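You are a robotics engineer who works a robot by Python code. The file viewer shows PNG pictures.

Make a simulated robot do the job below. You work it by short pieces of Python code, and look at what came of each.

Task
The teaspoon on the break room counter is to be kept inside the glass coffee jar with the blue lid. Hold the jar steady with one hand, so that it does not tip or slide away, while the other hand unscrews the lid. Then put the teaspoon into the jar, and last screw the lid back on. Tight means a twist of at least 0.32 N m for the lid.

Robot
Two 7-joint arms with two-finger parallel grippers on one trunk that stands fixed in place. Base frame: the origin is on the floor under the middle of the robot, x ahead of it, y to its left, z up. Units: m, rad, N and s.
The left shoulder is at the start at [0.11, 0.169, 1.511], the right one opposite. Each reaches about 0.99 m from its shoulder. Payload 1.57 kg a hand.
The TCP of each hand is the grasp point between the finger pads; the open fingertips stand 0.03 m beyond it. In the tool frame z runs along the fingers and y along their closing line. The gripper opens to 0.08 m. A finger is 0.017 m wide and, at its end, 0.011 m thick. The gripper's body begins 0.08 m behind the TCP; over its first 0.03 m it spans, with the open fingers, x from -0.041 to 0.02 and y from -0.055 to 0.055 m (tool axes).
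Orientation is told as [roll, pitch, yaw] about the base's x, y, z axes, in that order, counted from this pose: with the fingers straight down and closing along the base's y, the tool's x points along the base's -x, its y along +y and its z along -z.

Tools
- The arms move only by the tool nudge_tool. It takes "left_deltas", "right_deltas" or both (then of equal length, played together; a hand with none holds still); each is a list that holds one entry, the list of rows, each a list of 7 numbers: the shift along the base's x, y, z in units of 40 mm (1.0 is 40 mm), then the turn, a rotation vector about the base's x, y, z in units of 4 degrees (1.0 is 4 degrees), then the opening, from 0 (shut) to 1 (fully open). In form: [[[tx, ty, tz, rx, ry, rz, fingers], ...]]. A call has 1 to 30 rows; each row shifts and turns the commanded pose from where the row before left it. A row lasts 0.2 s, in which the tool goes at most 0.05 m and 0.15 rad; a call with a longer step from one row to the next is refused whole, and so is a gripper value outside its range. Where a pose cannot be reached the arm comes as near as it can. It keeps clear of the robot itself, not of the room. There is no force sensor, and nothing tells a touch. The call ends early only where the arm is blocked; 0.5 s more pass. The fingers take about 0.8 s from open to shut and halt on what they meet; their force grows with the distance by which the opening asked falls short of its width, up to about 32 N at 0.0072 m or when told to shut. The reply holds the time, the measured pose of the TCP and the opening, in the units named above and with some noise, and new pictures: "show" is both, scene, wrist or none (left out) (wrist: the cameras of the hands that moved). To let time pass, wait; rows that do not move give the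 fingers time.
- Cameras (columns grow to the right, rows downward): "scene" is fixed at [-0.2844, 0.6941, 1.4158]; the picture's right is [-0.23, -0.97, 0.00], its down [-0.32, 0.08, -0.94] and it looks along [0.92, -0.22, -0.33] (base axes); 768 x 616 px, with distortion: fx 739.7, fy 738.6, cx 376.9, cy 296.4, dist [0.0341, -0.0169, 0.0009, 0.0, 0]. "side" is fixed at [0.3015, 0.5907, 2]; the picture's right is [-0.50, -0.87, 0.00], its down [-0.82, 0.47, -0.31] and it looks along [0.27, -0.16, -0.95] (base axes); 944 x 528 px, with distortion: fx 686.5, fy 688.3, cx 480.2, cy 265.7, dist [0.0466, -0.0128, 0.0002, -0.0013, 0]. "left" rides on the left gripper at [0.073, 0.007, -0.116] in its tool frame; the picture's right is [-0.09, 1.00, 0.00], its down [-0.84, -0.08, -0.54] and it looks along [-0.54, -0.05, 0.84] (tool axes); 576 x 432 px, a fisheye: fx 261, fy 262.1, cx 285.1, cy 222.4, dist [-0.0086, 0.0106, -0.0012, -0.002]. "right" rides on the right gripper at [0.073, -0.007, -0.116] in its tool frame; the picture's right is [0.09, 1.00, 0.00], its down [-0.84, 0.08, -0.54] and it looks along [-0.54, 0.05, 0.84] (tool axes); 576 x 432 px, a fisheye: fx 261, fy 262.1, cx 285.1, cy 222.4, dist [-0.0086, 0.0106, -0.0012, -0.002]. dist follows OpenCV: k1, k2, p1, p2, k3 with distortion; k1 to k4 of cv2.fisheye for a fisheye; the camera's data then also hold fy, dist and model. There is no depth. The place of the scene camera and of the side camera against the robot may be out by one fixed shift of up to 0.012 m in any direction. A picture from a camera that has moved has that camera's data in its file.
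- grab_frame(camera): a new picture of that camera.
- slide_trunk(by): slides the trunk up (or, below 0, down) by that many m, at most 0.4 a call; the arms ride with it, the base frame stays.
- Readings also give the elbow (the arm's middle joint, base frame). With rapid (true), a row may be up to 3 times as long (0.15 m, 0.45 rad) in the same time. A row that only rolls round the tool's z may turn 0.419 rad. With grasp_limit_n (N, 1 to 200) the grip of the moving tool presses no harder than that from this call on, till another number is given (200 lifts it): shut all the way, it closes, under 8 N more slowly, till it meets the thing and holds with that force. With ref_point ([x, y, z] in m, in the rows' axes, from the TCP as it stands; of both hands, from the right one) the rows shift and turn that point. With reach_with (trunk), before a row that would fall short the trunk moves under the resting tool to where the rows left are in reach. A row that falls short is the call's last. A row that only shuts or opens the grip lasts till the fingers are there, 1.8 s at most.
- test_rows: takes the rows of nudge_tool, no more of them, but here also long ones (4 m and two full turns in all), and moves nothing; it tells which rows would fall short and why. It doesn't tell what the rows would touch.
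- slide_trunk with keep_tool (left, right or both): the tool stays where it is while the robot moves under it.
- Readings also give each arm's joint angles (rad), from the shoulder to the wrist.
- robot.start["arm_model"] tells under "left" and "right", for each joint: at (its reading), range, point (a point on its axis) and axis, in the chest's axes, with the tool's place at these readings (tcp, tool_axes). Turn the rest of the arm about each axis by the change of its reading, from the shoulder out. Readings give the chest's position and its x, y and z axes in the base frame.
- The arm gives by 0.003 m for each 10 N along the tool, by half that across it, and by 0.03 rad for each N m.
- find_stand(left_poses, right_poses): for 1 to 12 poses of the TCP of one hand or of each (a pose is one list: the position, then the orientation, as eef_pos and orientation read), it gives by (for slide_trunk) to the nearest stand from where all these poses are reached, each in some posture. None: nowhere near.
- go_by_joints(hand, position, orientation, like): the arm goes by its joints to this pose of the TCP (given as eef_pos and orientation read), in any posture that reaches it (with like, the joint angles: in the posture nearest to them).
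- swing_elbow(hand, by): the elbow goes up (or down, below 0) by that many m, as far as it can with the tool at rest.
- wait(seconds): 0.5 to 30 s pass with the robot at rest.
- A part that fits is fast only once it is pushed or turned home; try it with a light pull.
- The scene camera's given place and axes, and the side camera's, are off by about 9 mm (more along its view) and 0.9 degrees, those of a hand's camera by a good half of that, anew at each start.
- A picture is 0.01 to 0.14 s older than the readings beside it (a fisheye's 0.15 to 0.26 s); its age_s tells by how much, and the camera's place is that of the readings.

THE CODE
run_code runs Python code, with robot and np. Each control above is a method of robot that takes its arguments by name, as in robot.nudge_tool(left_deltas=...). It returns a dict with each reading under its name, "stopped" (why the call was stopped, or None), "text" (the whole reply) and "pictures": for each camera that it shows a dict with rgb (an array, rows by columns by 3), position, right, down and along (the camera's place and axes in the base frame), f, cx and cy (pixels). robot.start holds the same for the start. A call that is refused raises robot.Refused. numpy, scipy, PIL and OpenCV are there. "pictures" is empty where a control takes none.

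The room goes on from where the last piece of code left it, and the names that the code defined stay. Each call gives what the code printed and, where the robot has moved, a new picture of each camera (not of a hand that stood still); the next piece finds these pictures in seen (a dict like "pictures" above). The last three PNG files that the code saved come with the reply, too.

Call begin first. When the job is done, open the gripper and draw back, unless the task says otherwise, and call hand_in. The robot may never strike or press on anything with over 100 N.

Request:
begin()

```text
The code runs in /workdir/runs/start0.
time: 0.0
left_eef_pos: [0.4492, 0.5621, 1.2326]
left_orientation: [-0.002, 0.0, 0.004]
left_opening: 0.08
left_joint angles: [1.894, 0.651, -0.632, 0.091, -2.73, 0.674, 2.683]
left_elbow: [0.271, 0.4731, 1.4582]
right_eef_pos: [0.6064, 0.038, 1.2333]
right_orientation: [0.0, 0.002, -0.004]
right_opening: 0.0798
right_joint angles: [0.506, 0.621, -0.564, 0.098, 0.304, -0.689, 0.757]
right_elbow: [0.4586, -0.0967, 1.4531]
trunk travel left (down, up): [-0.825, 0.065]
chest position: [0.0046, 0.001, 1.4256]
chest axes: [[1.0, -0.0002, -0.0026], [0.0002, 1.0, -0.0014], [0.0026, 0.0014, 1.0]]
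at 0 s; pictures: scene, right, left, side
```

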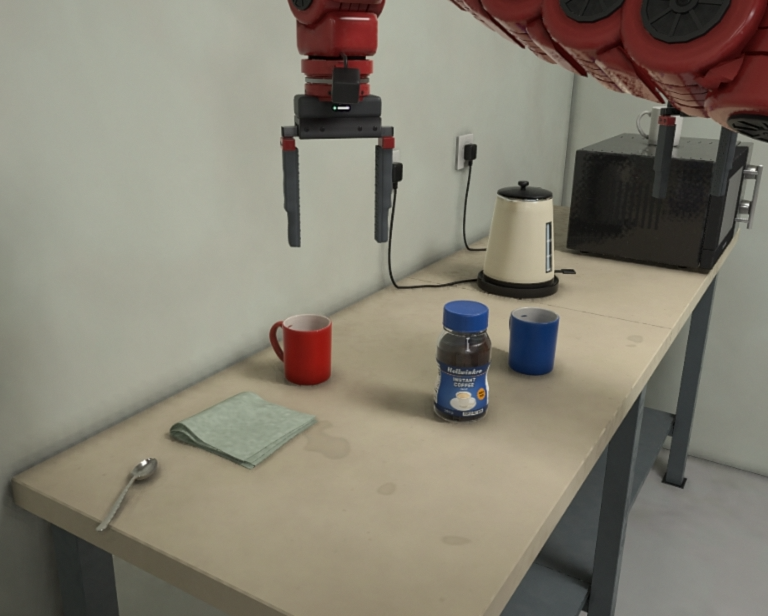

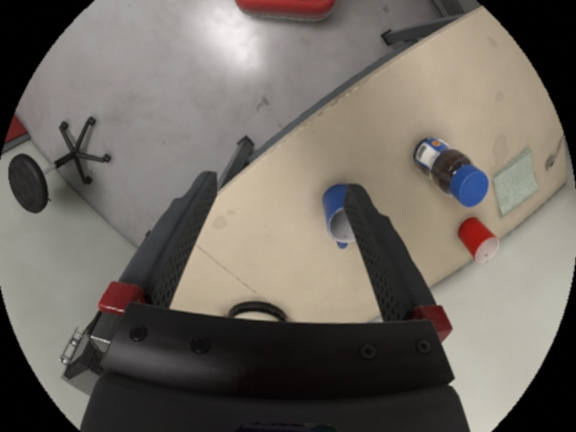

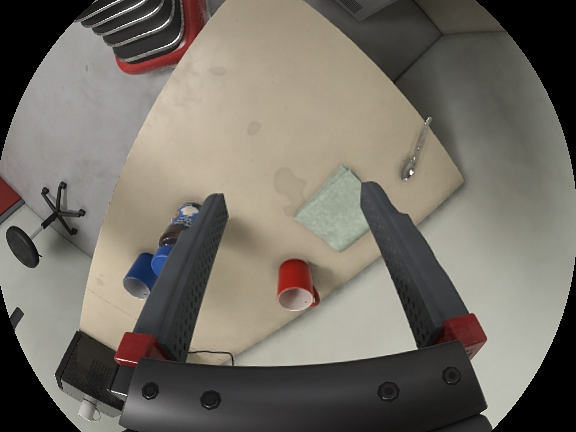

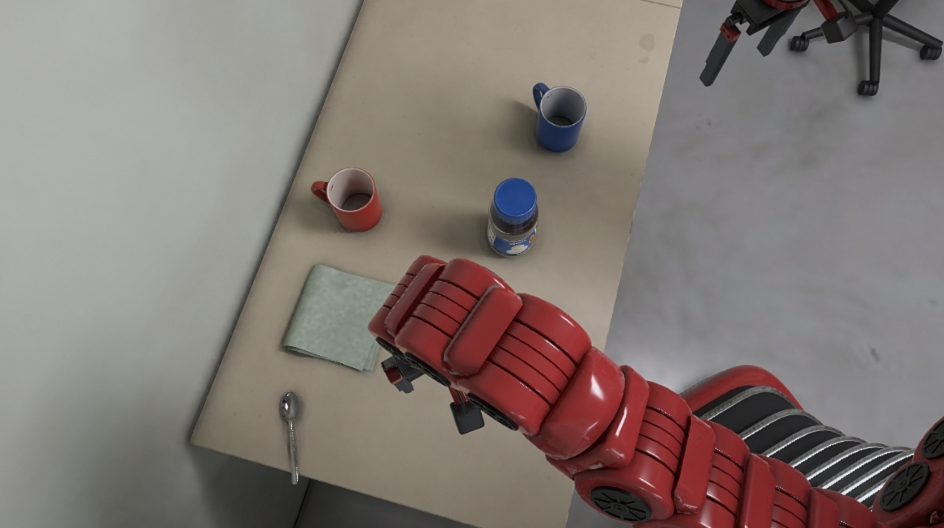

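```python
import json, cv2
from PIL import Image
s=robot.start
for k,v in s.items():
    if k=='pictures':
        for c,p in v.items():
            print(c,{kk:(vv if kk!='rgb' else vv.shape) for kk,vv in p.items()})
    elif k!='text': print(k,v)
print([m for m in dir(robot) if not m.startswith('_')])
```

```text
stopped None
time 0.0
left_eef_pos [0.4492, 0.5621, 1.2326]
left_orientation [-0.002, 0.0, 0.004]
left_opening 0.08
left_joint angles [1.894, 0.651, -0.632, 0.091, -2.73, 0.674, 2.683]
left_elbow [0.271, 0.4731, 1.4582]
right_eef_pos [0.6064, 0.038, 1.2333]
right_orientation [0.0, 0.002, -0.004]
right_opening 0.0798
right_joint angles [0.506, 0.621, -0.564, 0.098, 0.304, -0.689, 0.757]
right_elbow [0.4586, -0.0967, 1.4531]
trunk travel left (down, up) [-0.825, 0.065]
chest position [0.0046, 0.001, 1.4256]
chest axes [[1.0, -0.0002, -0.0026], [0.0002, 1.0, -0.0014], [0.0026, 0.0014, 1.0]]
scene {'position': array([-0.2844,  0.6941,  1.4158]), 'right': array([-0.2289, -0.9734,  0.    ]), 'down': array([-0.32  ,  0.0752, -0.9444]), 'along': array([ 0.9194, -0.2162, -0.3287]), 'f': 739.7, 'cx': 376.9, 'cy': 296.4, 'fy': 738.6, 'dist': array([ 0.0341, -0.0169,  0.0009,  0.    ,  0.    ]), 'model': 'radial', 'age_s': 0.016, 'rgb': (616, 768, 3)}
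right {'position': array([0.5334, 0.0308, 1.3489]), 'right': array([-0.0885,  0.9961,  0.0013]), 'down': array([0.8376, 0.0737, 0.5414]), 'along': array([ 0.5391,  0.0491, -0.8408]), 'f': 261.0, 'cx': 285.1, 'cy': 222.4, 'fy': 262.1, 'dist': array([-0.0086,  0.0106, -0.0012, -0.002 ]), 'model': 'fisheye', 'age_s': 0.157, 'rgb': (432, 576, 3)}
left {'position': array([0.3764, 0.5689, 1.349 ]), 'right': array([ 0.0885,  0.9961, -0.0033]), 'down': array([ 0.8371, -0.0726,  0.5422]), 'along': array([ 0.5399, -0.0507, -0.8403]), 'f': 261.0, 'cx': 285.1, 'cy': 222.4, 'fy': 262.1, 'dist': array([-0.0086,  0.0106, -0.0012, -0.002 ]), 'model': 'fisheye', 'age_s': 0.185, 'rgb': (432, 576, 3)}
side {'position': array([0.3015, 0.5907, 2.    ]), 'right': array([-0.4974, -0.8675,  0.    ]), 'down': array([-0.8243,  0.4725, -0.3119]), 'along': array([ 0.2706, -0.1551, -0.9501]), 'f': 686.5, 'cx': 480.2, 'cy': 265.7, 'fy': 688.3, 'dist': array([ 0.0466, -0.0128,  0.0002, -0.0013,  0.    ]), 'model': 'radial', 'age_s': 0.035, 'rgb': (528, 944, 3)}
arm_model {'left': {'at': [1.89298, 0.65171, -0.63233, 0.09146, -2.73022, 0.67422, 2.68292], 'range': [[-2.46091, 2.46091], [-0.41888, 0.64577], [-0.62832, 0.62832], [-0.29671, 0.64577], [-2.86234, 2.86234], [-0.68068, 0.68068], [-3.00197, 3.00197]], 'point': [[0.1061, 0.1672, 0.0861], [0.0778, 0.2532, -0.0599], [0.0794, 0.3554, -0.0207], [0.2682, 0.4729, 0.0346], [0.3145, 0.496, 0.06], [0.4409, 0.559, 0.0266], [0.4412, 0.559, -0.0334]], 'axis': [[-0.0026, -0.0014, 1.0], [2.8456, 0.95, 0.0088], [0.2326, -0.7139, 1.8537], [2.2668, -2.9702, -1.4283], [-0.8033, -0.4016, -0.4398], [-1.3386, 2.6848, -0.0066], [-0.004, 0.0004, 1.0]], 'slides': [False, False, False, False, False, False, False], 'tcp': [0.4418, 0.5589, -0.1884], 'tool_axes': [[-1.0, -0.0039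, -0.004], [-0.0039, 1.0, -0.0005], [0.004, -0.0004, -1.0]]}, 'right': {'at': [0.50562, 0.62134, -0.56426, 0.09791, 0.30281, -0.68958, 0.75695], 'range': [[-2.46091, 2.46091], [-0.41888, 0.64577], [-0.62832, 0.62832], [-0.29671, 0.64577], [-2.86234, 2.86234], [-0.68068, 0.68068], [-3.00197, 3.00197]], 'point': [[0.1061, -0.1715, 0.0856], [0.1835, -0.2139, -0.0646], [0.2873, -0.2363, -0.0337], [0.459, -0.0976, 0.0271], [0.4957, -0.063, 0.0548], [0.5986, 0.0337, 0.0262], [0.5989, 0.0339, -0.0338]], 'axis': [[0.0026, 0.0014, -1.0], [-1.4532, -2.6245, -0.0075], [0.511, -0.2775, -1.9136], [2.1954, -3.1756, 1.0468], [0.6382, 0.6001, 0.4822], [2.0547, -2.1859, 0.0012], [0.004, 0.0033, -1.0]], 'slides': [False, False, False, False, False, False, False], 'tcp': [0.5995, 0.0344, -0.1888], 'tool_axes': [[-1.0, 0.0025, -0.004], [0.0025, 1.0, 0.0033], [0.004, 0.0033, -1.0]]}}
['Refused', 'start']
at 0 s; pictures: none, as the robot has not moved
```

```python
from scipy.spatial.transform import Rotation as Rot
from scipy.optimize import least_squares
def KD(p):
    return np.array([[p['f'],0,p['cx']],[0,p.get('fy',p['f']),p['cy']],[0,0,1.]]), np.array(p['dist'],float)
def Rc(p):
    return np.array([p['right'],p['down'],p['along']],float).T
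def ray(p,uv):
    K,D=KD(p); a=np.array(uv,float).reshape(1,1,2)
    if p['model']=='fisheye':
        x=(uv[0]-K[0,2])/K[0,0]; y=(uv[1]-K[1,2])/K[1,1]
        td=np.hypot(x,y); t=td
        for i in range(20):
            t=td/(1+D[0]*t**2+D[1]*t**4+D[2]*t**6+D[3]*t**8)
        d=np.array([np.sin(t)*x/max(td,1e-9),np.sin(t)*y/max(td,1e-9),np.cos(t)])
    else:
        n=cv2.undistortPoints(a,K,D).ravel(); d=np.array([n[0],n[1],1.])
    d=Rc(p)@d; return np.array(p['position'],float), d/np.linalg.norm(d)
def proj(p,X):
    X=np.atleast_2d(np.array(X,float)); K,D=KD(p)
    c=(X-np.array(p['position']))@Rc(p)
    if p['model']=='fisheye':
        r=np.hypot(c[:,0],c[:,1]); t=np.arctan2(r,c[:,2])
        td=t*(1+D[0]*t**2+D[1]*t**4+D[2]*t**6+D[3]*t**8)
        uv=np.stack([K[0,0]*td*c[:,0]/np.maximum(r,1e-12)+K[0,2],K[1,1]*td*c[:,1]/np.maximum(r,1e-12)+K[1,2]],1)
    else:
        uv=cv2.projectPoints(c.reshape(-1,1,3),np.zeros(3),np.zeros(3),K,D)[0].reshape(-1,2)
    return uv if len(uv)>1 else uv[0]
def onz(p,uv,z):
    o,d=ray(p,uv); return o+d*(z-o[2])/d[2]
def tri(obs):
    A=np.zeros((3,3));b=np.zeros(3);rs=[]
    for p,uv in obs:
        o,d=ray(p,uv);M=np.eye(3)-np.outer(d,d);A+=M;b+=M@o;rs.append((o,M))
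    X=np.linalg.solve(A,b)
    return X,[round(float(np.linalg.norm(M@(X-o))),4) for o,M in rs]
def crop(p,box,sc,name,grid=10,marks=None):
    x0,y0,x1,y1=[int(v) for v in box]
    H,W=p['rgb'].shape[:2]
    x0=max(x0,0);y0=max(y0,0);x1=min(x1,W);y1=min(y1,H)
    im=cv2.resize(np.ascontiguousarray(p['rgb'][y0:y1,x0:x1]),None,fx=sc,fy=sc,interpolation=cv2.INTER_CUBIC)
    if grid:
        for x in range((x0+grid-1)//grid*grid,x1,grid):
            X=int((x-x0+.5)*sc);cv2.line(im,(X,0),(X,8),(255,255,0),1)
            if x%(2*grid)==0: cv2.putText(im,str(x),(X-12,20),cv2.FONT_HERSHEY_SIMPLEX,.4,(255,255,0),1)
        for y in range((y0+grid-1)//grid*grid,y1,grid):
            Y=int((y-y0+.5)*sc);cv2.line(im,(0,Y),(8,Y),(255,255,0),1)
            if y%(2*grid)==0: cv2.putText(im,str(y),(10,Y+4),cv2.FONT_HERSHEY_SIMPLEX,.4,(255,255,0),1)
    if marks is not None:
        for m in np.atleast_2d(marks):
            cv2.circle(im,(int((m[0]-x0+.5)*sc),int((m[1]-y0+.5)*sc)),1,(0,255,0),-1)
    if name: Image.fromarray(im).save(name)
    return im
def hcat(ims,name):
    H=max(i.shape[0] for i in ims)
    Image.fromarray(np.hstack([np.pad(i,((0,H-i.shape[0]),(0,4),(0,0))) for i in ims])).save(name)
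P0={c:robot.start[c] for c in ['scene','side','left','right']}
hcat([crop(P0['scene'],(410,285,520,435),6,None),crop(P0['side'],(465,160,565,275),7,None)],'a.png')
hcat([crop(P0['scene'],(80,440,180,545),6,None),crop(P0['side'],(250,380,330,495),6,None),crop(P0['left'],(385,105,455,195),7,None)],'b.png')
crop(P0['right'],(400,120,510,220),8,'c.png');
```

```text
Traceback (most recent call last):
  File "code2", line 57, in <module>
    P0={c:robot.start[c] for c in ['scene','side','left','right']}
          ~~~~~~~~~~~^^^
KeyError: 'scene'
at 0 s; pictures: none, as the robot has not moved
```

```python
P0=robot.start['pictures']
hcat([crop(P0['scene'],(410,285,520,435),6,None),crop(P0['side'],(465,160,565,275),7,None)],'a.png')
hcat([crop(P0['scene'],(80,440,180,545),6,None),crop(P0['side'],(250,380,330,495),6,None),crop(P0['left'],(385,105,455,195),7,None)],'b.png')
crop(P0['right'],(400,120,510,220),8,'c.png');
```

```text
at 0 s; pictures: a.png, b.png, c.png
```

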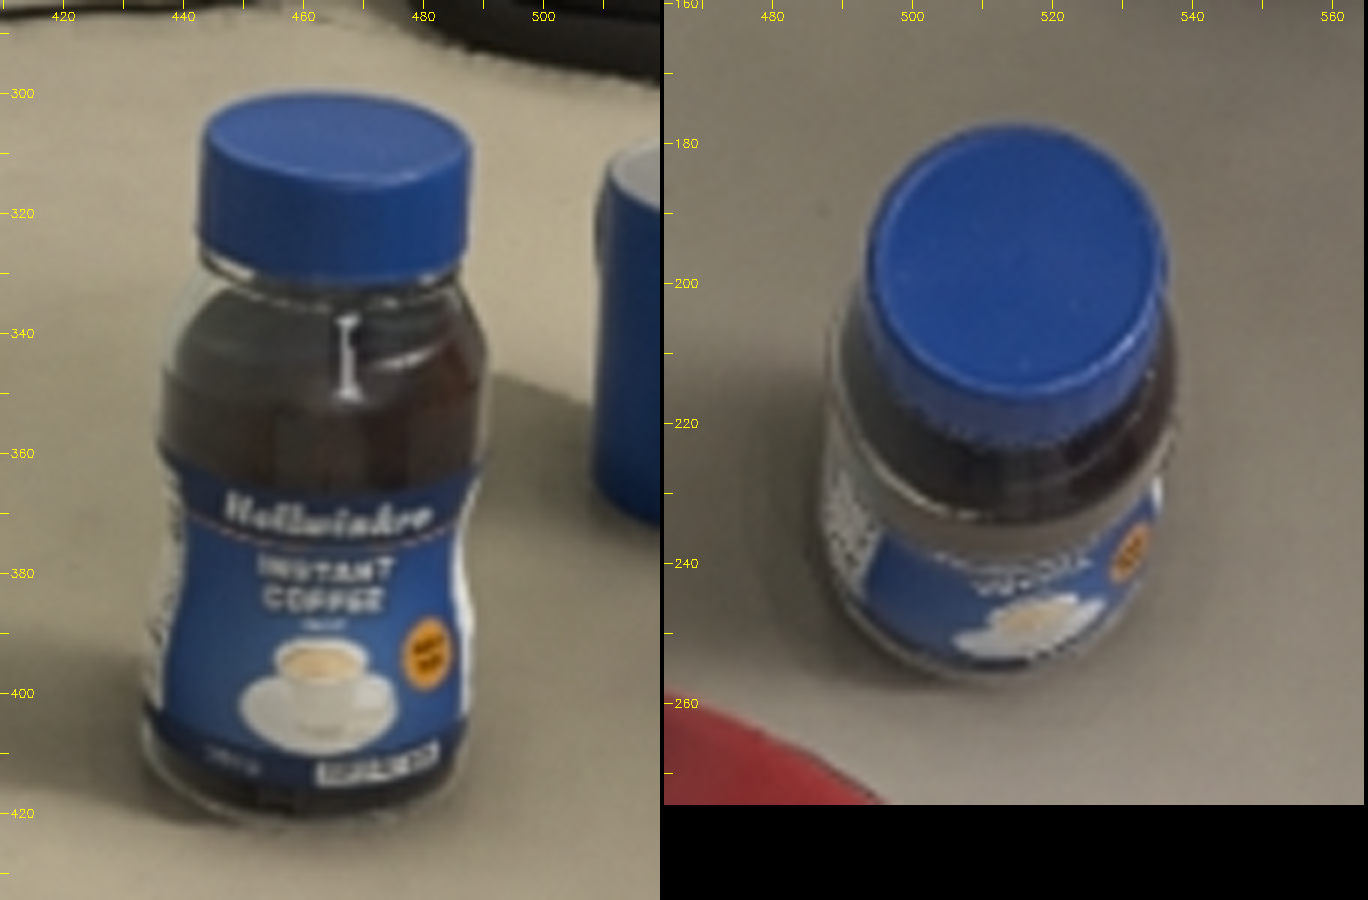

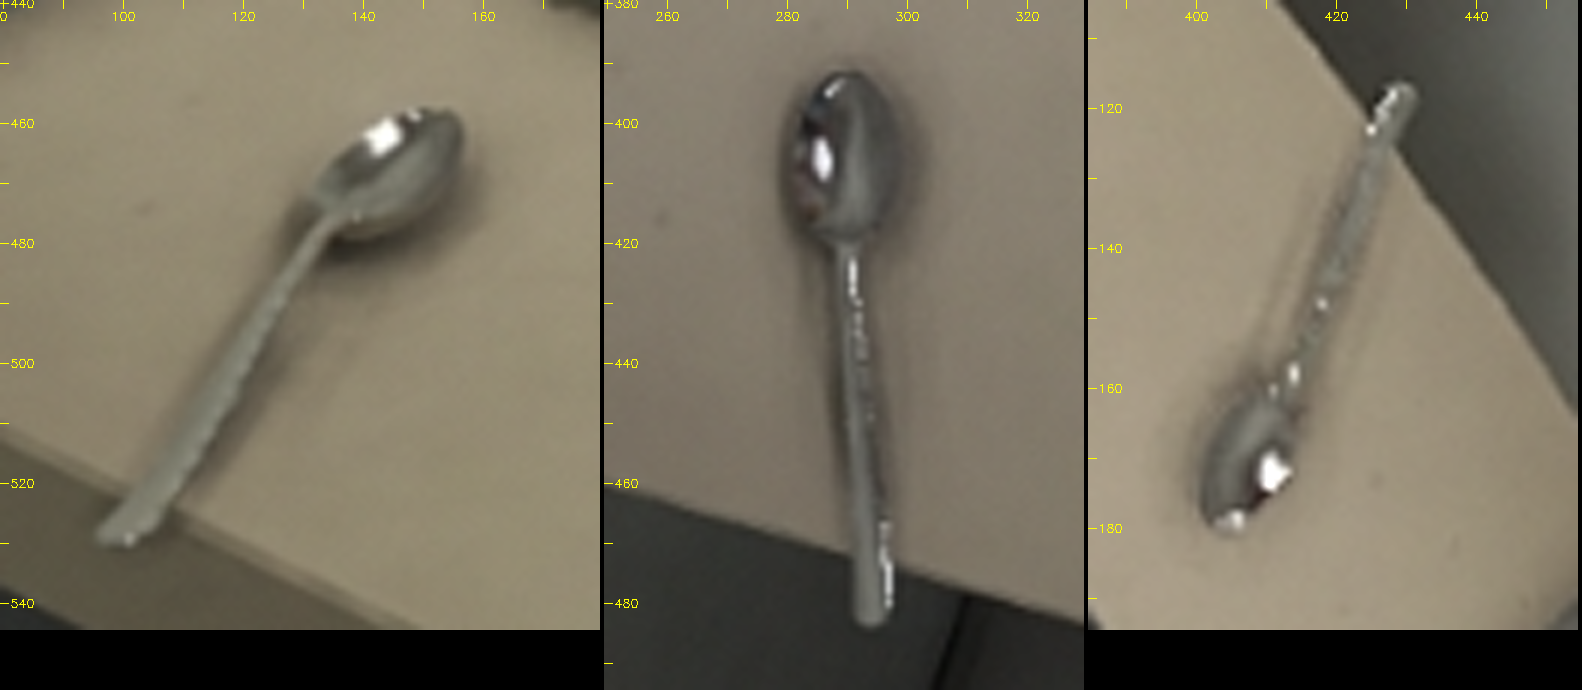

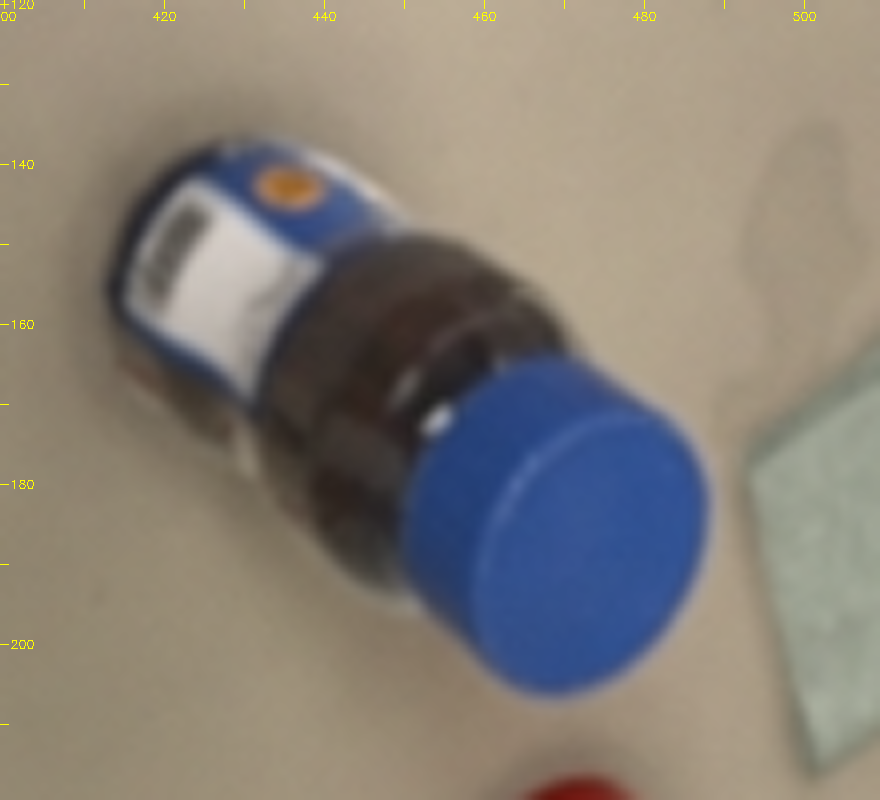

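```python
sc,sd,L,R=P0['scene'],P0['side'],P0['left'],P0['right']
print('lid top',tri([(sc,(465.8,307.3)),(sd,(514.8,196.8)),(R,(473.3,188.3))]), tri([(sc,(465.8,307.3)),(sd,(514.8,196.8))]))
print('spoon handle end',tri([(sc,(98.5,529.5)),(sd,(294,483.5)),(L,(430,116.5))]))
print('spoon tip',tri([(sc,(153.5,458.5)),(sd,(290,391.5)),(L,(404,181))]))
print('spoon neck',tri([(sc,(135.5,475.5)),(sd,(290,420)),(L,(412.5,161.5))]))
print('corner',tri([(sc,(13,478)),(sd,(191,441)),(L,(465,181))]))
print('cloth c',tri([(sc,(316,418)),(R,(493,177)),(L,(294,216))]))
print('cloth c2',tri([(sc,(250,468)),(sd,(371,373)),(L,(344,165))]))
print('stain',tri([(sc,(634,339)),(sd,(646,43)),(R,(221,219))]))
print('stain2',tri([(sc,(386,488)),(L,(254,128)),(R,(500,97))]))
print('red mug rim',tri([(sc,(307,323)),(sd,(350.5,189)),(L,(296,298))]))
print('blue mug rim',tri([(sc,(535,316)),(sd,(563,106))]))
```

```text
lid top (array([0.64305592, 0.33837617, 1.05001578]), [0.0102, 0.0032, 0.0076]) (array([0.63838308, 0.34362619, 1.05959459]), [0.0049, 0.0049])
spoon handle end (array([0.45414085, 0.82996809, 0.90498359]), [0.0038, 0.0028, 0.0011])
spoon tip (array([0.58024433, 0.77864879, 0.91294961]), [0.0029, 0.0047, 0.0024])
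spoon neck (array([0.54070026, 0.79558973, 0.91382433]), [0.0047, 0.0037, 0.0011])
corner (array([0.5895032, 0.9427623, 0.9030332]), [0.005, 0.0054, 0.0006])
cloth c (array([0.66212198, 0.55796934, 0.88701605]), [0.0106, 0.0099, 0.0038])
cloth c2 (array([0.54658243, 0.65891346, 0.90176329]), [0.0048, 0.0069, 0.0026])
stain (array([ 0.84377588, -0.07534593,  0.88692931]), [0.0133, 0.0077, 0.0102])
stain2 (array([0.47341963, 0.50037783, 0.88543482]), [0.0084, 0.0042, 0.0079])
red mug rim (array([0.80321347, 0.54892651, 0.9886801 ]), [0.0038, 0.0072, 0.006])
blue mug rim (array([0.76762412, 0.17137446, 0.98473096]), [0.0072, 0.0072])
at 0 s; pictures: none, as the robot has not moved
```

```python
import time, pickle
R0=np.diag([-1.,1,-1])
def rpy2R(o): return Rot.from_euler('xyz',o).as_matrix()@R0
def R2rpy(M): return Rot.from_matrix(M@R0).as_euler('xyz')
def Rz(d): return Rot.from_euler('z',d,degrees=True).as_matrix()
def Rdown(yawdeg): return Rz(yawdeg)@R0
def Rside(azdeg,downdeg):
    # fingers point along azimuth az, tilted downdeg below the horizontal; camera on top?  tool x is the camera side
    a=np.radians(azdeg);d=np.radians(downdeg)
    z=np.array([np.cos(a)*np.cos(d),np.sin(a)*np.cos(d),-np.sin(d)])
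    x=np.array([np.cos(a)*np.sin(d),np.sin(a)*np.sin(d),np.cos(d)])
    return np.stack([x,np.cross(z,x),z],1)
ST=dict(robot.start)
CMD={h:[np.array(ST[h+'_eef_pos']),rpy2R(ST[h+'_orientation']),1.0] for h in['left','right']}
def meas(h,r=None):
    r=r or ST
    return np.array(r[h+'_eef_pos']),rpy2R(r[h+'_orientation'])
def upd(r):
    for k,v in r.items():
        if k not in('pictures',): ST[k]=v
def rep(r,hs=('left','right')):
    for h in hs:
        print(h,'pos',r[h+'_eef_pos'],'rpy',np.round(np.degrees(r[h+'_orientation']),2).tolist(),'open',r[h+'_opening'],'q',r[h+'_joint angles'],'elb',r[h+'_elbow'])
    print('t',r['time'],'stopped',r['stopped'])
def mkrows(p0,R0_,p1,R1,op,step=0.03,rstep=6,n=None):
    dp=np.array(p1)-p0; rv=Rot.from_matrix(R1@R0_.T).as_rotvec()
    if n is None: n=int(max(1,np.ceil(np.linalg.norm(dp)/step),np.ceil(np.degrees(np.linalg.norm(rv))/rstep)))
    return [list(map(float,list(dp/n/0.04)+list(np.degrees(rv)/n/4)+[op]))]*n
def pose(p,M): return [float(v) for v in list(p)+list(R2rpy(M))]
J=np.array([0.641,0.341,0.975])
for az in (30,45,60):
  for dn in (0,15,30):
    r=robot.find_stand(left_poses=[pose([0.641,0.341,1.07],Rdown(0)),pose([0.5,0.81,0.93],Rdown(-20))],right_poses=[pose(J,Rside(az,dn))])
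    print(az,dn,r['text'])
for uv in [(683,0),(660,130),(630,240),(610,345),(572,500)]: print(onz(sd,uv,0.9).round(3))
for uv in [(362,0),(191,441),(480,526)]: print(onz(sd,uv,0.9).round(3))
print(R2rpy(Rside(45,15)),Rside(45,15))
```

```text
code5:34: UserWarning: Gimbal lock detected. Setting third angle to zero since it is not possible to uniquely determine all angles.
  r=robot.find_stand(left_poses=[pose([0.641,0.341,1.07],Rdown(0)),pose([0.5,0.81,0.93],Rdown(-20))],right_poses=[pose(J,Rside(az,dn))])
30 0 by: None
30 15 by: None
30 30 by: None
45 0 by: None
45 15 by: None
45 30 by: None
60 0 by: None
60 15 by: None
60 30 by: None
[ 0.884 -0.191  0.9  ]
[0.676 0.004 0.9  ]
[0.528 0.167 0.9  ]
[0.393 0.296 0.9  ]
[0.224 0.475 0.9  ]
[1.19  0.342 0.9  ]
[0.59  0.938 0.9  ]
[0.261 0.614 0.9  ]
[ 4.44089210e-16  1.30899694e+00 -2.35619449e+00] [[ 0.1830127   0.70710678  0.6830127 ]
 [ 0.1830127  -0.70710678  0.6830127 ]
 [ 0.96592583  0.         -0.25881905]]
at 0 s; pictures: scene, side
```

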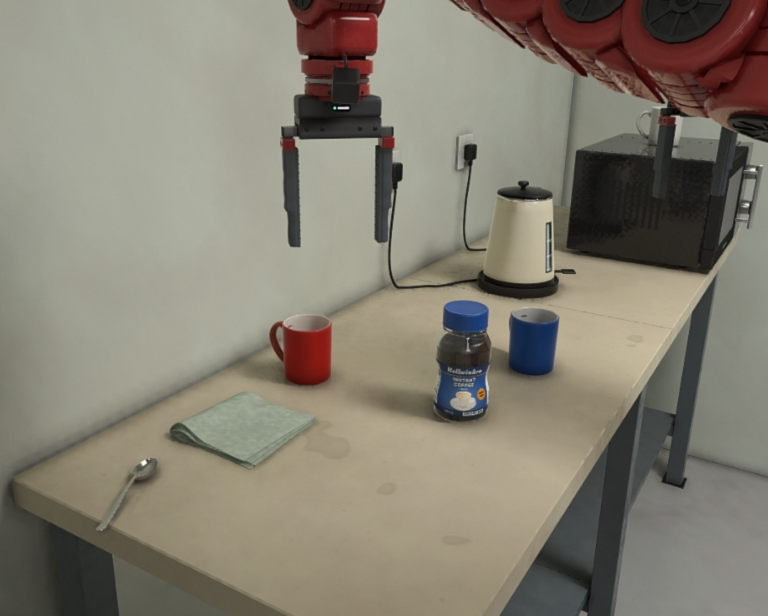

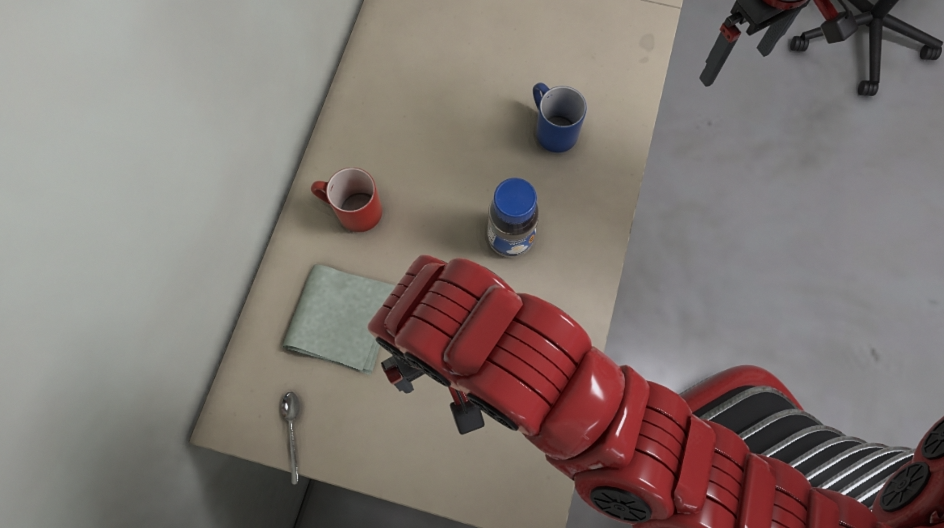

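```python
import warnings; warnings.filterwarnings('ignore')
def fs(l=None,r=None):
    kw={}
    if l: kw['left_poses']=l
    if r: kw['right_poses']=r
    return robot.find_stand(**kw)['text']
print('lid L',fs([pose([0.641,0.341,1.07],Rdown(0))]))
print('lid R',fs(None,[pose([0.641,0.341,1.07],Rdown(0))]))
print('spoon L',fs([pose([0.5,0.81,0.93],Rdown(-20))]))
for az in (0,20,45,70):
  for dn in (1,15,30):
    print(az,dn,'R',fs(None,[pose(J,Rside(az,dn))]),' L',fs([pose(J,Rside(az,dn))]))
```

```text
lid L by: 0.0
lid R by: None
spoon L by: None
0 1 R by: -0.4  L by: -0.1
0 15 R by: -0.4  L by: 0.0
0 30 R by: -0.4  L by: 0.0
20 1 R by: -0.3  L by: -0.1
20 15 R by: -0.2  L by: 0.0
20 30 R by: -0.2  L by: 0.0
45 1 R by: -0.2  L by: -0.1
45 15 R by: -0.2  L by: 0.0
45 30 R by: -0.2  L by: 0.0
70 1 R by: -0.3  L by: -0.2
70 15 R by: -0.3  L by: -0.1
70 30 R by: -0.2  L by: -0.1
at 0 s; pictures: scene, side
```

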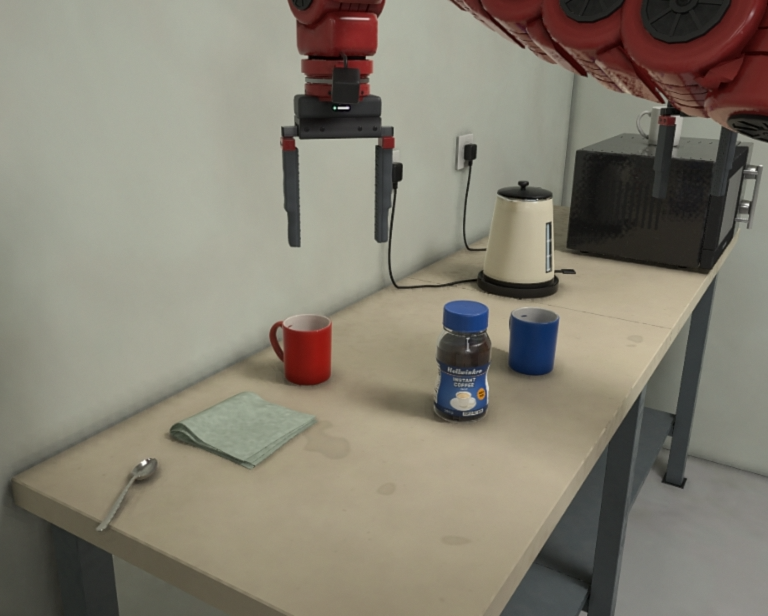

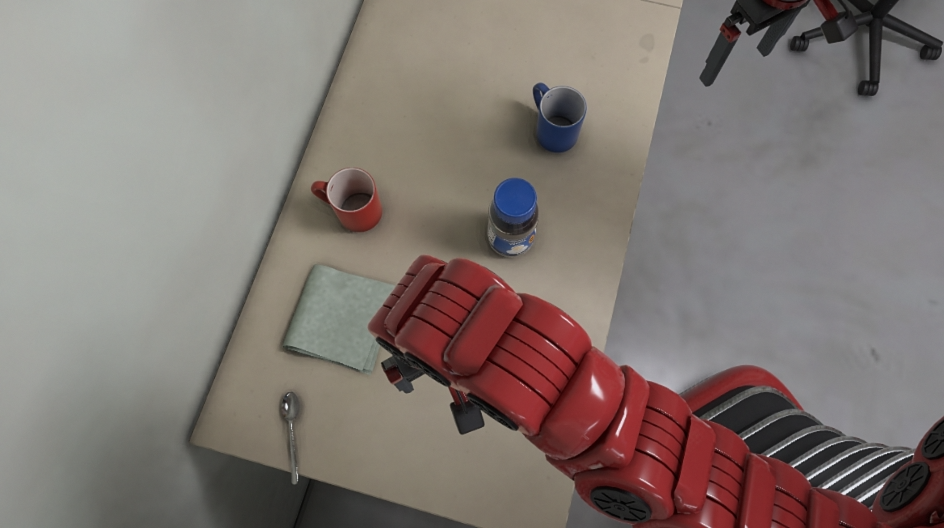

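```python
AM=robot.start['arm_model']
def fk(h,q,chest=None,axes=None,full=False):
    m=AM[h]; Rr=np.eye(3); t=np.zeros(3); pts=[]
    for i in range(7):
        p=np.array(m['point'][i]); pts.append(Rr@p+t)
        Ri=Rot.from_rotvec(np.array(m['axis'][i])*(q[i]-m['at'][i])).as_matrix()
        t=t+Rr@(p-Ri@p); Rr=Rr@Ri
    P=Rr@np.array(m['tcp'])+t; M=Rr@np.array(m['tool_axes']).T
    c=np.array(ST['chest position'] if chest is None else chest); A=np.array(ST['chest axes'] if axes is None else axes).T
    if full: return c+A@P,A@M,[c+A@x for x in pts]
    return c+A@P,A@M
def ik(h,p,M,q0=None,dz=0,margin=0.0,tries=1,w=1e-3):
    rg=np.array(AM[h]['range']); c=np.array([0.0046,0.001,1.4256+dz])
    sc_=np.linalg.norm(AM[h]['axis'],axis=1)
    lo=rg[:,0]+margin/sc_;hi=rg[:,1]-margin/sc_
    best=None;rs=np.random.RandomState(0)
    for k in range(tries):
        qq=np.clip(q0 if (k==0 and q0 is not None) else lo+(hi-lo)*rs.rand(7),lo+1e-6,hi-1e-6)
        def f(q):
            P,Mm=fk(h,q,c); return np.r_[P-p,0.2*Rot.from_matrix(Mm@M.T).as_rotvec(),w*(q-qq)*sc_]
        s=least_squares(f,qq,bounds=(lo,hi),max_nfev=40)
        e=np.linalg.norm(s.fun[:6])
        if best is None or e<best[0]: best=(e,s.x)
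        if e<5e-4: break
    return best
print(fk('left',ST['left_joint angles'])[0],fk('right',ST['right_joint angles'])[0])
sp_az=-22
def Rspoon(tilt,lean,flip=False):
    # tilt: fingers point toward the bowl ; lean: about the spoon's axis, outward
    M=Rdown(sp_az+(180 if flip else 0))
    a=Rz(sp_az)@np.array([1.,0,0]); b=Rz(sp_az)@np.array([0,1.,0])
    return Rot.from_rotvec(a*np.radians(lean)).as_matrix()@Rot.from_rotvec(-b*np.radians(tilt)).as_matrix()@M
tip=np.array([0.485,0.817,0.902])
t0=time.time()
for tilt in (-20,0,20,40):
  for lean in (0,10,20):
    M=Rspoon(tilt,lean); p=tip-0.03*M[:,2]
    out=[]
    for dz in (-0.2,-0.3,-0.4):
        e,q=ik('left',p,M,np.array(ST['left_joint angles']),dz,tries=2); out.append(round(e,4))
    print(tilt,lean,M[:,2].round(2),out,fs([pose(p,M)]))
print(time.time()-t0)
```

```text
[0.44541885 0.55974857 1.23467217] [0.60382036 0.03531266 1.23507092]
-20 0 [-0.32  0.13 -0.94] [np.float64(0.1023), np.float64(0.1031), np.float64(0.1151)] by: None
-20 10 [-0.26  0.28 -0.93] [np.float64(0.0772), np.float64(0.0771), np.float64(0.0886)] by: None
-20 20 [-0.2   0.43 -0.88] [np.float64(0.0535), np.float64(0.0519), np.float64(0.0626)] by: None
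0 0 [ 0.  0. -1.] [np.float64(0.0897), np.float64(0.0921), np.float64(0.1058)] by: None
0 10 [ 0.07  0.16 -0.98] [np.float64(0.0618), np.float64(0.0636), np.float64(0.0771)] by: None
0 20 [ 0.13  0.32 -0.94] [np.float64(0.0346), np.float64(0.0355), np.float64(0.0485)] by: None
20 0 [ 0.32 -0.13 -0.94] [np.float64(0.0863), np.float64(0.0873), np.float64(0.0997)] by: None
20 10 [ 0.38  0.02 -0.93] [np.float64(0.0599), np.float64(0.0603), np.float64(0.0725)] by: None
20 20 [ 0.44  0.17 -0.88] [np.float64(0.0342), np.float64(0.0336), np.float64(0.0453)] by: None
40 0 [ 0.6  -0.24 -0.77] [np.float64(0.0922), np.float64(0.089), np.float64(0.0971)] by: None
40 10 [ 0.65 -0.12 -0.75] [np.float64(0.0711), np.float64(0.0671), np.float64(0.0749)] by: None
40 20 [ 0.69  0.   -0.72] [np.float64(0.0513), np.float64(0.046), np.float64(0.053)] by: None
5.475993871688843
at 0 s; pictures: scene, side
```

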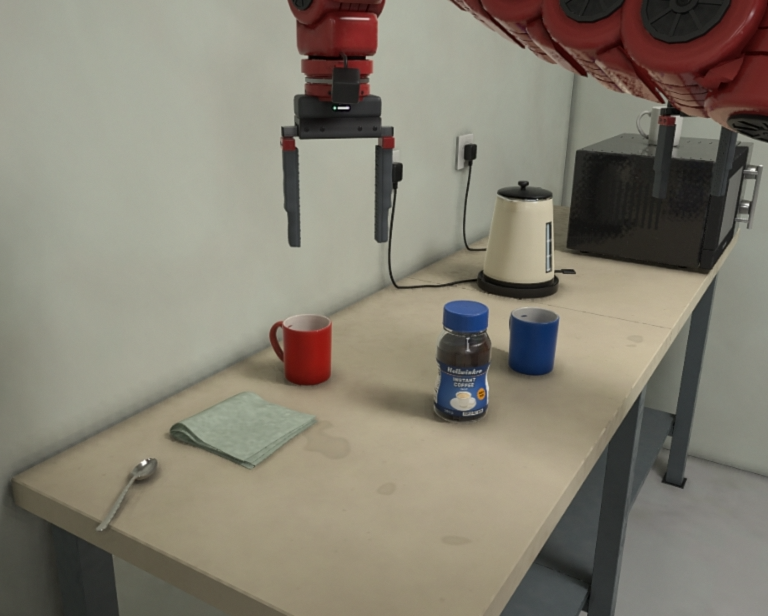

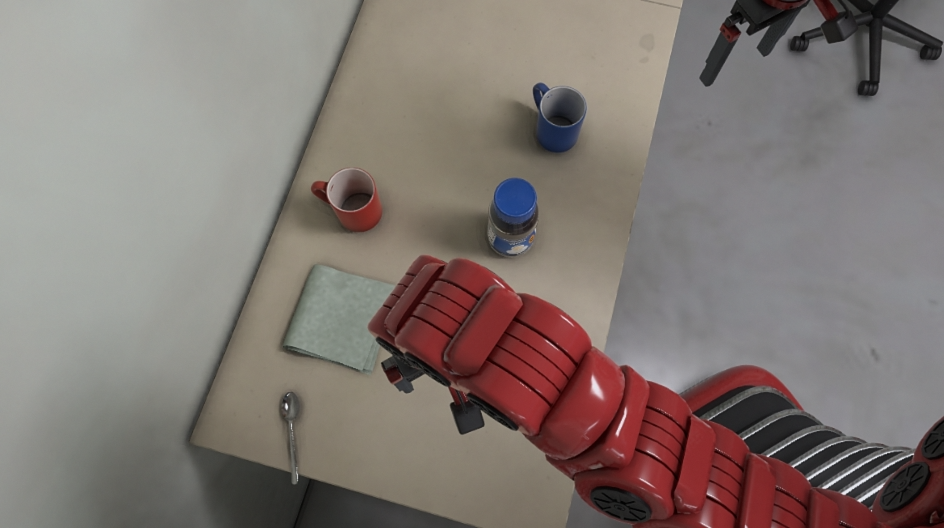

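```python
VIEWS=[]
def nudge(h,rows,show='none',**kw):
    r=None
    for i in range(0,len(rows),30):
        r=robot.nudge_tool(**{h+'_deltas':[rows[i:i+30]]},show=show,**kw); upd(r)
        if r['stopped']: print('STOPPED',r['stopped']); break
    return r
def test(h,rows):
    return robot.test_rows(**{h+'_deltas':[rows]})['text']
OP={'left':1.0,'right':1.0}
def goto(h,p,M=None,op=None,step=0.03,rstep=6,dry=False,**kw):
    p0,M0=meas(h)
    if M is None: M=M0
    if op is None: op=OP[h]
    rows=mkrows(p0,M0,p,M,op,step,rstep)
    if dry: return test(h,rows[:30])
    OP[h]=op
    return nudge(h,rows,**kw)
def snap(c,tag=None,wait=False):
    if wait: upd(robot.wait(seconds=0.5))
    r=robot.grab_frame(camera=c)
    p=r['pictures'][c]
    if 'left_eef_pos' in r: upd(r)
    p=dict(p); p['cam']=c; p['tag']=tag; p['st']={k:v for k,v in ST.items() if k not in('pictures','text','arm_model')}
    VIEWS.append(p); return p
print(goto('left',[0.60,0.36,1.17],Rdown(0),dry=True))
r=goto('left',[0.60,0.36,1.17],Rdown(0)); rep(r); print(r['text'])
print(fk('left',ST['left_joint angles'])[0])
r=robot.grab_frame(camera='left'); print(r.keys(), r['text'])
```

```text
left hand would fall short: row 1, 2, 3, 4, 5, 6, 7, 8, 9 (row 1: joint 2, 3, 6 at its end (1 is at the shoulder); short by 0.019 m and 0.0 rad; the last pose is in reach with the trunk moved by -0.05 m; with reach_with the robot looks for a place from which the rows are in reach)
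left pos [0.4544, 0.5537, 1.233] rpy [-0.29, 0.11, 0.74] open 0.08 q [1.869, 0.651, -0.627, 0.099, -2.723, 0.688, 2.721] elb [0.278, 0.4721, 1.4539]
right pos [0.6065, 0.0381, 1.2332] rpy [0.0, 0.11, -0.23] open 0.0798 q [0.49, 0.628, -0.55, 0.098, 0.325, -0.696, 0.757] elb [0.4623, -0.0938, 1.4495]
t 1.8 stopped None
time: 1.8
left_eef_pos: [0.4544, 0.5537, 1.233]
left_orientation: [-0.005, 0.002, 0.013]
left_opening: 0.08
left_joint angles: [1.869, 0.651, -0.627, 0.099, -2.723, 0.688, 2.721]
left_elbow: [0.278, 0.4721, 1.4539]
left hand out of reach, approached as far as the arm can: row 1 (row 1: joint 2, 3, 6 at its end (1 is at the shoulder); short by 0.018 m and 0.0 rad)
right_eef_pos: [0.6065, 0.0381, 1.2332]
right_orientation: [0.0, 0.002, -0.004]
right_opening: 0.0798
right_joint angles: [0.49, 0.628, -0.55, 0.098, 0.325, -0.696, 0.757]
right_elbow: [0.4623, -0.0938, 1.4495]
left joints allow a turn about the tool's z of: [5.585, -0.175]
trunk travel left (down, up): [-0.825, 0.065]
chest position: [0.0041, 0.0016, 1.4155]
chest axes: [[1.0, 0.0, -0.0026], [0.0, 1.0, -0.0014], [0.0026, 0.0014, 1.0]]
[0.45217427 0.55182877 1.23177002]
dict_keys(['stopped', 'text', 'taken', 'pictures']) taken
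at 2 s; pictures: scene, left, side
```

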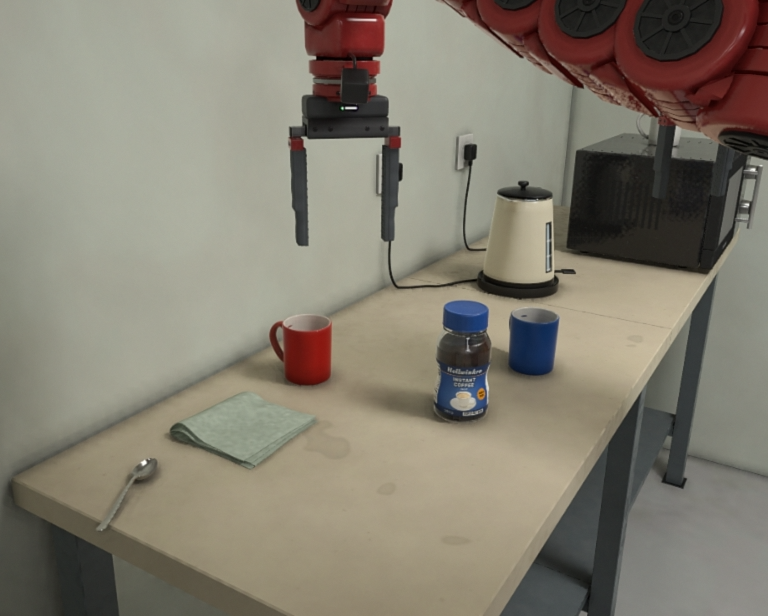

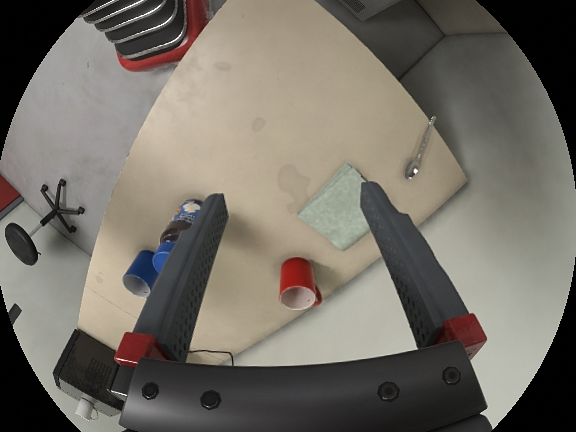

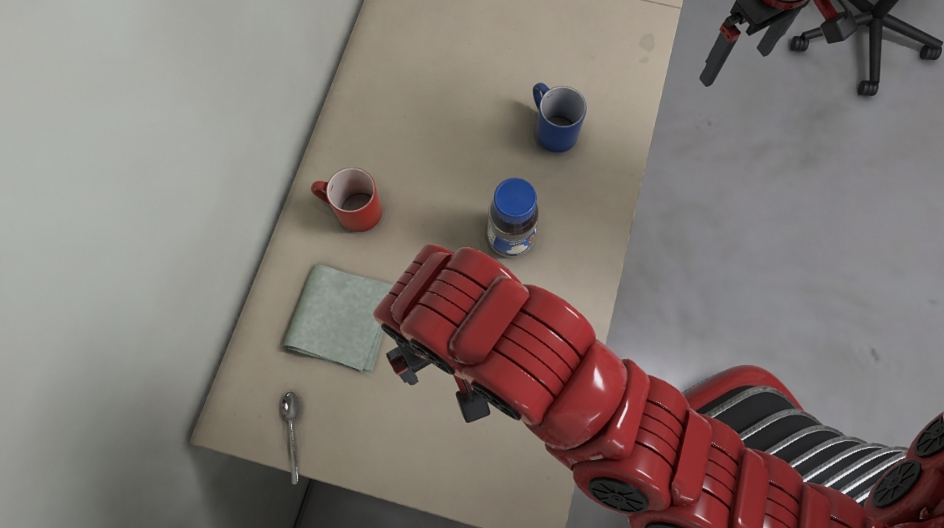

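```python
def rv2m(v):
    th=np.sqrt(v@v)
    if th<1e-12: return np.eye(3)
    k=v/th;K=np.array([[0,-k[2],k[1]],[k[2],0,-k[0]],[-k[1],k[0],0]])
    return np.eye(3)+np.sin(th)*K+(1-np.cos(th))*K@K
AMn={h:{k:np.array(AM[h][k],float) for k in('at','range','point','axis','tcp','tool_axes')} for h in AM}
def fkj(h,q,c):
    m=AMn[h];Rr=np.eye(3);t=np.zeros(3);pts=[];ax=[]
    for i in range(7):
        p=m['point'][i];pts.append(Rr@p+t+c);ax.append(Rr@m['axis'][i])
        Ri=rv2m(m['axis'][i]*(q[i]-m['at'][i]));t=t+Rr@(p-Ri@p);Rr=Rr@Ri
    P=Rr@m['tcp']+t+c;M=Rr@m['tool_axes'].T
    pts=np.array(pts);ax=np.array(ax)
    return P,M,np.vstack([np.cross(ax,P-pts).T,ax.T]),pts
def margins(h,q):
    m=AMn[h];s=np.linalg.norm(m['axis'],axis=1)
    return np.degrees(np.minimum(q-m['range'][:,0],m['range'][:,1]-q)*s)
def ik2(h,p,M,q0,dz,it=80,center=0.3):
    m=AMn[h];lo,hi=m['range'].T;s=np.linalg.norm(m['axis'],axis=1);c=np.array([0.0046+0.002,0.001+0.001,1.4256+dz]);q=np.clip(q0,lo,hi).astype(float)
    for k in range(it):
        P,Mm,Jm,pts=fkj(h,q,c)
        e=np.r_[p-P,0.25*Rot.from_matrix(M@Mm.T).as_rotvec()];Jm=Jm.copy();Jm[3:]*=0.25;Js=Jm/s
        g=center*0.3*(np.exp(-(q-lo)*s/0.25)-np.exp(-(hi-q)*s/0.25))*(k<it-12)
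        act=np.ones(7,bool)
        for _ in range(3):
            Ja=Js*act;Jp=Ja.T@np.linalg.inv(Ja@Ja.T+1e-4*np.eye(6))
            d=Jp@e+(np.eye(7)-Jp@Ja)@(g*act)
            bad=((q<=lo+1e-6)&(d<0))|((q>=hi-1e-6)&(d>0))
            if not (bad&act).any(): break
            act&=~bad
        d*=min(1,0.4/max(np.abs(d).max(),1e-9));q=np.clip(q+d/s,lo,hi)
    P,Mm,Jm,pts=fkj(h,q,c)
    return float(np.linalg.norm(np.r_[p-P,0.25*Rot.from_matrix(M@Mm.T).as_rotvec()])),q,pts
def sols(h,p,M,dz,n=12,seed=0):
    rs=np.random.RandomState(seed);lo,hi=AMn[h]['range'].T;out=[];emin=9
    for k in range(n):
        e,q,pts=ik2(h,np.array(p,float),M,lo+(hi-lo)*rs.rand(7),dz);emin=min(e,emin)
        if e<1e-3 and not any(np.abs(q-o[1]).max()<0.5 for o in out): out.append((margins(h,q)[:6].min(),q,pts))
    out.sort(key=lambda x:-x[0]);return out,emin
t0=time.time()
for dz in (0,-0.1,-0.15,-0.2,-0.25,-0.3):
    print('dz',dz)
    o,e=sols('left',[0.641,0.341,1.065],Rdown(0),dz)
    for m,q,pts in o[:4]: print('  L',round(m,1),q.round(2),pts[3].round(2))
    if not o: print('  L none',e)
    o,e=sols('right',J,Rside(45,15),dz)
    for m,q,pts in o[:3]: print('  R',round(m,1),q.round(2),pts[3].round(2))
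    if not o: print('  R none',e)
print(time.time()-t0)
```

```text
dz 0
  L 41.2 [-0.02  0.34  0.27  0.04  0.28 -0.43 -0.54] [0.48 0.24 1.24]
  L 34.3 [ 0.79  0.3  -0.3   0.11 -0.36 -0.48 -0.25] [0.47 0.3  1.21]
  L 0.0 [-0.15  0.4   0.4   0.16 -2.86  0.65  2.62] [0.47 0.25 1.3 ]
  L 0.0 [ 1.07  0.33 -0.58  0.2   2.53  0.68  2.86] [0.46 0.29 1.28]
  R none 0.040396363618513925
dz -0.1
  L 32.5 [-0.07  0.41  0.32  0.04  0.19 -0.49 -0.57] [0.49 0.25 1.2 ]
  L 22.0 [ 0.85  0.37 -0.36  0.11 -0.3  -0.55 -0.2 ] [0.48 0.31 1.17]
  R 59.3 [-0.98  0.3   0.07  0.1  -1.36 -0.02 -1.67] [0.32 0.14 1.08]
  R 42.7 [-0.66  0.26 -0.14  0.12 -2.12 -0.05 -1.19] [0.32 0.11 1.05]
  R 34.1 [-0.44  0.24 -0.09  0.1   2.27 -0.08  0.67] [0.38 0.04 1.04]
dz -0.15
  L 28.8 [-0.06  0.46  0.32  0.03  0.11 -0.51 -0.57] [0.5  0.25 1.19]
  L 18.7 [ 0.87  0.42 -0.38  0.09 -0.22 -0.57 -0.16] [0.49 0.32 1.16]
  R 49.9 [-1.15  0.32  0.19  0.08 -1.52  0.   -1.4 ] [0.31 0.14 1.06]
  R 41.8 [-1.    0.28  0.11  0.11 -2.13 -0.   -0.85] [0.32 0.12 1.02]
  R 35.0 [-0.19  0.23 -0.29  0.1   2.25 -0.03  0.42] [0.38 0.04 1.01]
dz -0.2
  L 23.8 [-0.03  0.51  0.3   0.02  0.03 -0.53 -0.56] [0.5  0.25 1.18]
  L 17.1 [ 0.87  0.48 -0.38  0.07 -0.1  -0.58 -0.13] [0.49 0.32 1.16]
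  R 41.0 [-1.25  0.34  0.27  0.06 -1.7   0.03 -1.18] [0.31 0.15 1.03]
  R 36.6 [-1.12  0.29  0.21  0.11 -2.22  0.03 -0.66] [0.32 0.12 0.99]
  R 28.3 [-0.1   0.24 -0.38  0.11  2.31  0.01  0.27] [0.38 0.05 0.98]
dz -0.25
  L 16.2 [ 0.06  0.55  0.24  0.   -0.04 -0.55 -0.53] [0.5  0.26 1.17]
  L 15.9 [ 0.83  0.53 -0.34  0.04  0.02 -0.59 -0.14] [0.49 0.32 1.16]
  R 35.3 [-1.01  0.3   0.32  0.39  0.41 -0.39 -3.  ] [0.38 0.06 0.96]
  R 34.8 [-1.3   0.36  0.32  0.05 -1.89  0.05 -0.99] [0.31 0.15 1.01]
  R 24.9 [-0.3   0.27 -0.41  0.41 -0.3  -0.41  2.76] [0.34 0.11 0.96]
dz -0.3
  L 9.3 [ 0.23  0.59  0.11 -0.01 -0.04 -0.57 -0.45] [0.5  0.27 1.16]
  R 33.7 [-1.01  0.33  0.33  0.4   0.44 -0.43 -3.  ] [0.39 0.06 0.94]
  R 31.0 [-1.32  0.39  0.36  0.05 -2.09  0.07 -0.82] [0.31 0.15 0.98]
  R 24.9 [-0.32  0.31 -0.41  0.42 -0.34 -0.46  2.81] [0.35 0.12 0.93]
4.169119596481323
at 2 s; pictures: none, as the robot has not moved
```

```python
def dzn(): return ST['chest position'][2]-1.4256
def gj(h,p,M,like):
    r=robot.go_by_joints(hand=h,position=[float(x) for x in p],orientation=[float(x) for x in R2rpy(M)],like=[float(x) for x in like]); upd(r); rep(r,[h]); return r
p=np.array([0.52,0.52,1.2])
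e,q,pts=ik2('left',p,Rdown(0),np.array([1.1,0.4,-0.36,0.11,-0.3,-0.55,0]),dzn())
print(e,q.round(2),margins('left',q).round(0),pts.round(2))
r=gj('left',p,Rdown(0),q); print(r['text']); print(fk('left',ST['left_joint angles'])[0])
```

```text
2.1555425669845366e-16 [ 1.3   0.39 -0.42  0.13 -0.3  -0.6  -0.57] [ 66.  44.  24.  97. 147.  14. 139.] [[0.11 0.17 1.5 ]
 [0.14 0.26 1.36]
 [0.19 0.34 1.32]
 [0.4  0.44 1.29]
 [0.45 0.47 1.3 ]
 [0.52 0.52 1.42]
 [0.52 0.52 1.36]]
Traceback (most recent call last):
  File "code10", line 8, in <module>
    r=gj('left',p,Rdown(0),q); print(r['text']); print(fk('left',ST['left_joint angles'])[0])
  File "code10", line 4, in gj
    r=robot.go_by_joints(hand=h,position=[float(x) for x in p],orientation=[float(x) for x in R2rpy(M)],like=[float(x) for x in like]); upd(r); rep(r,[h]); return r
Refused: it found no way there; nothing moved
at 2 s; pictures: scene, side
```

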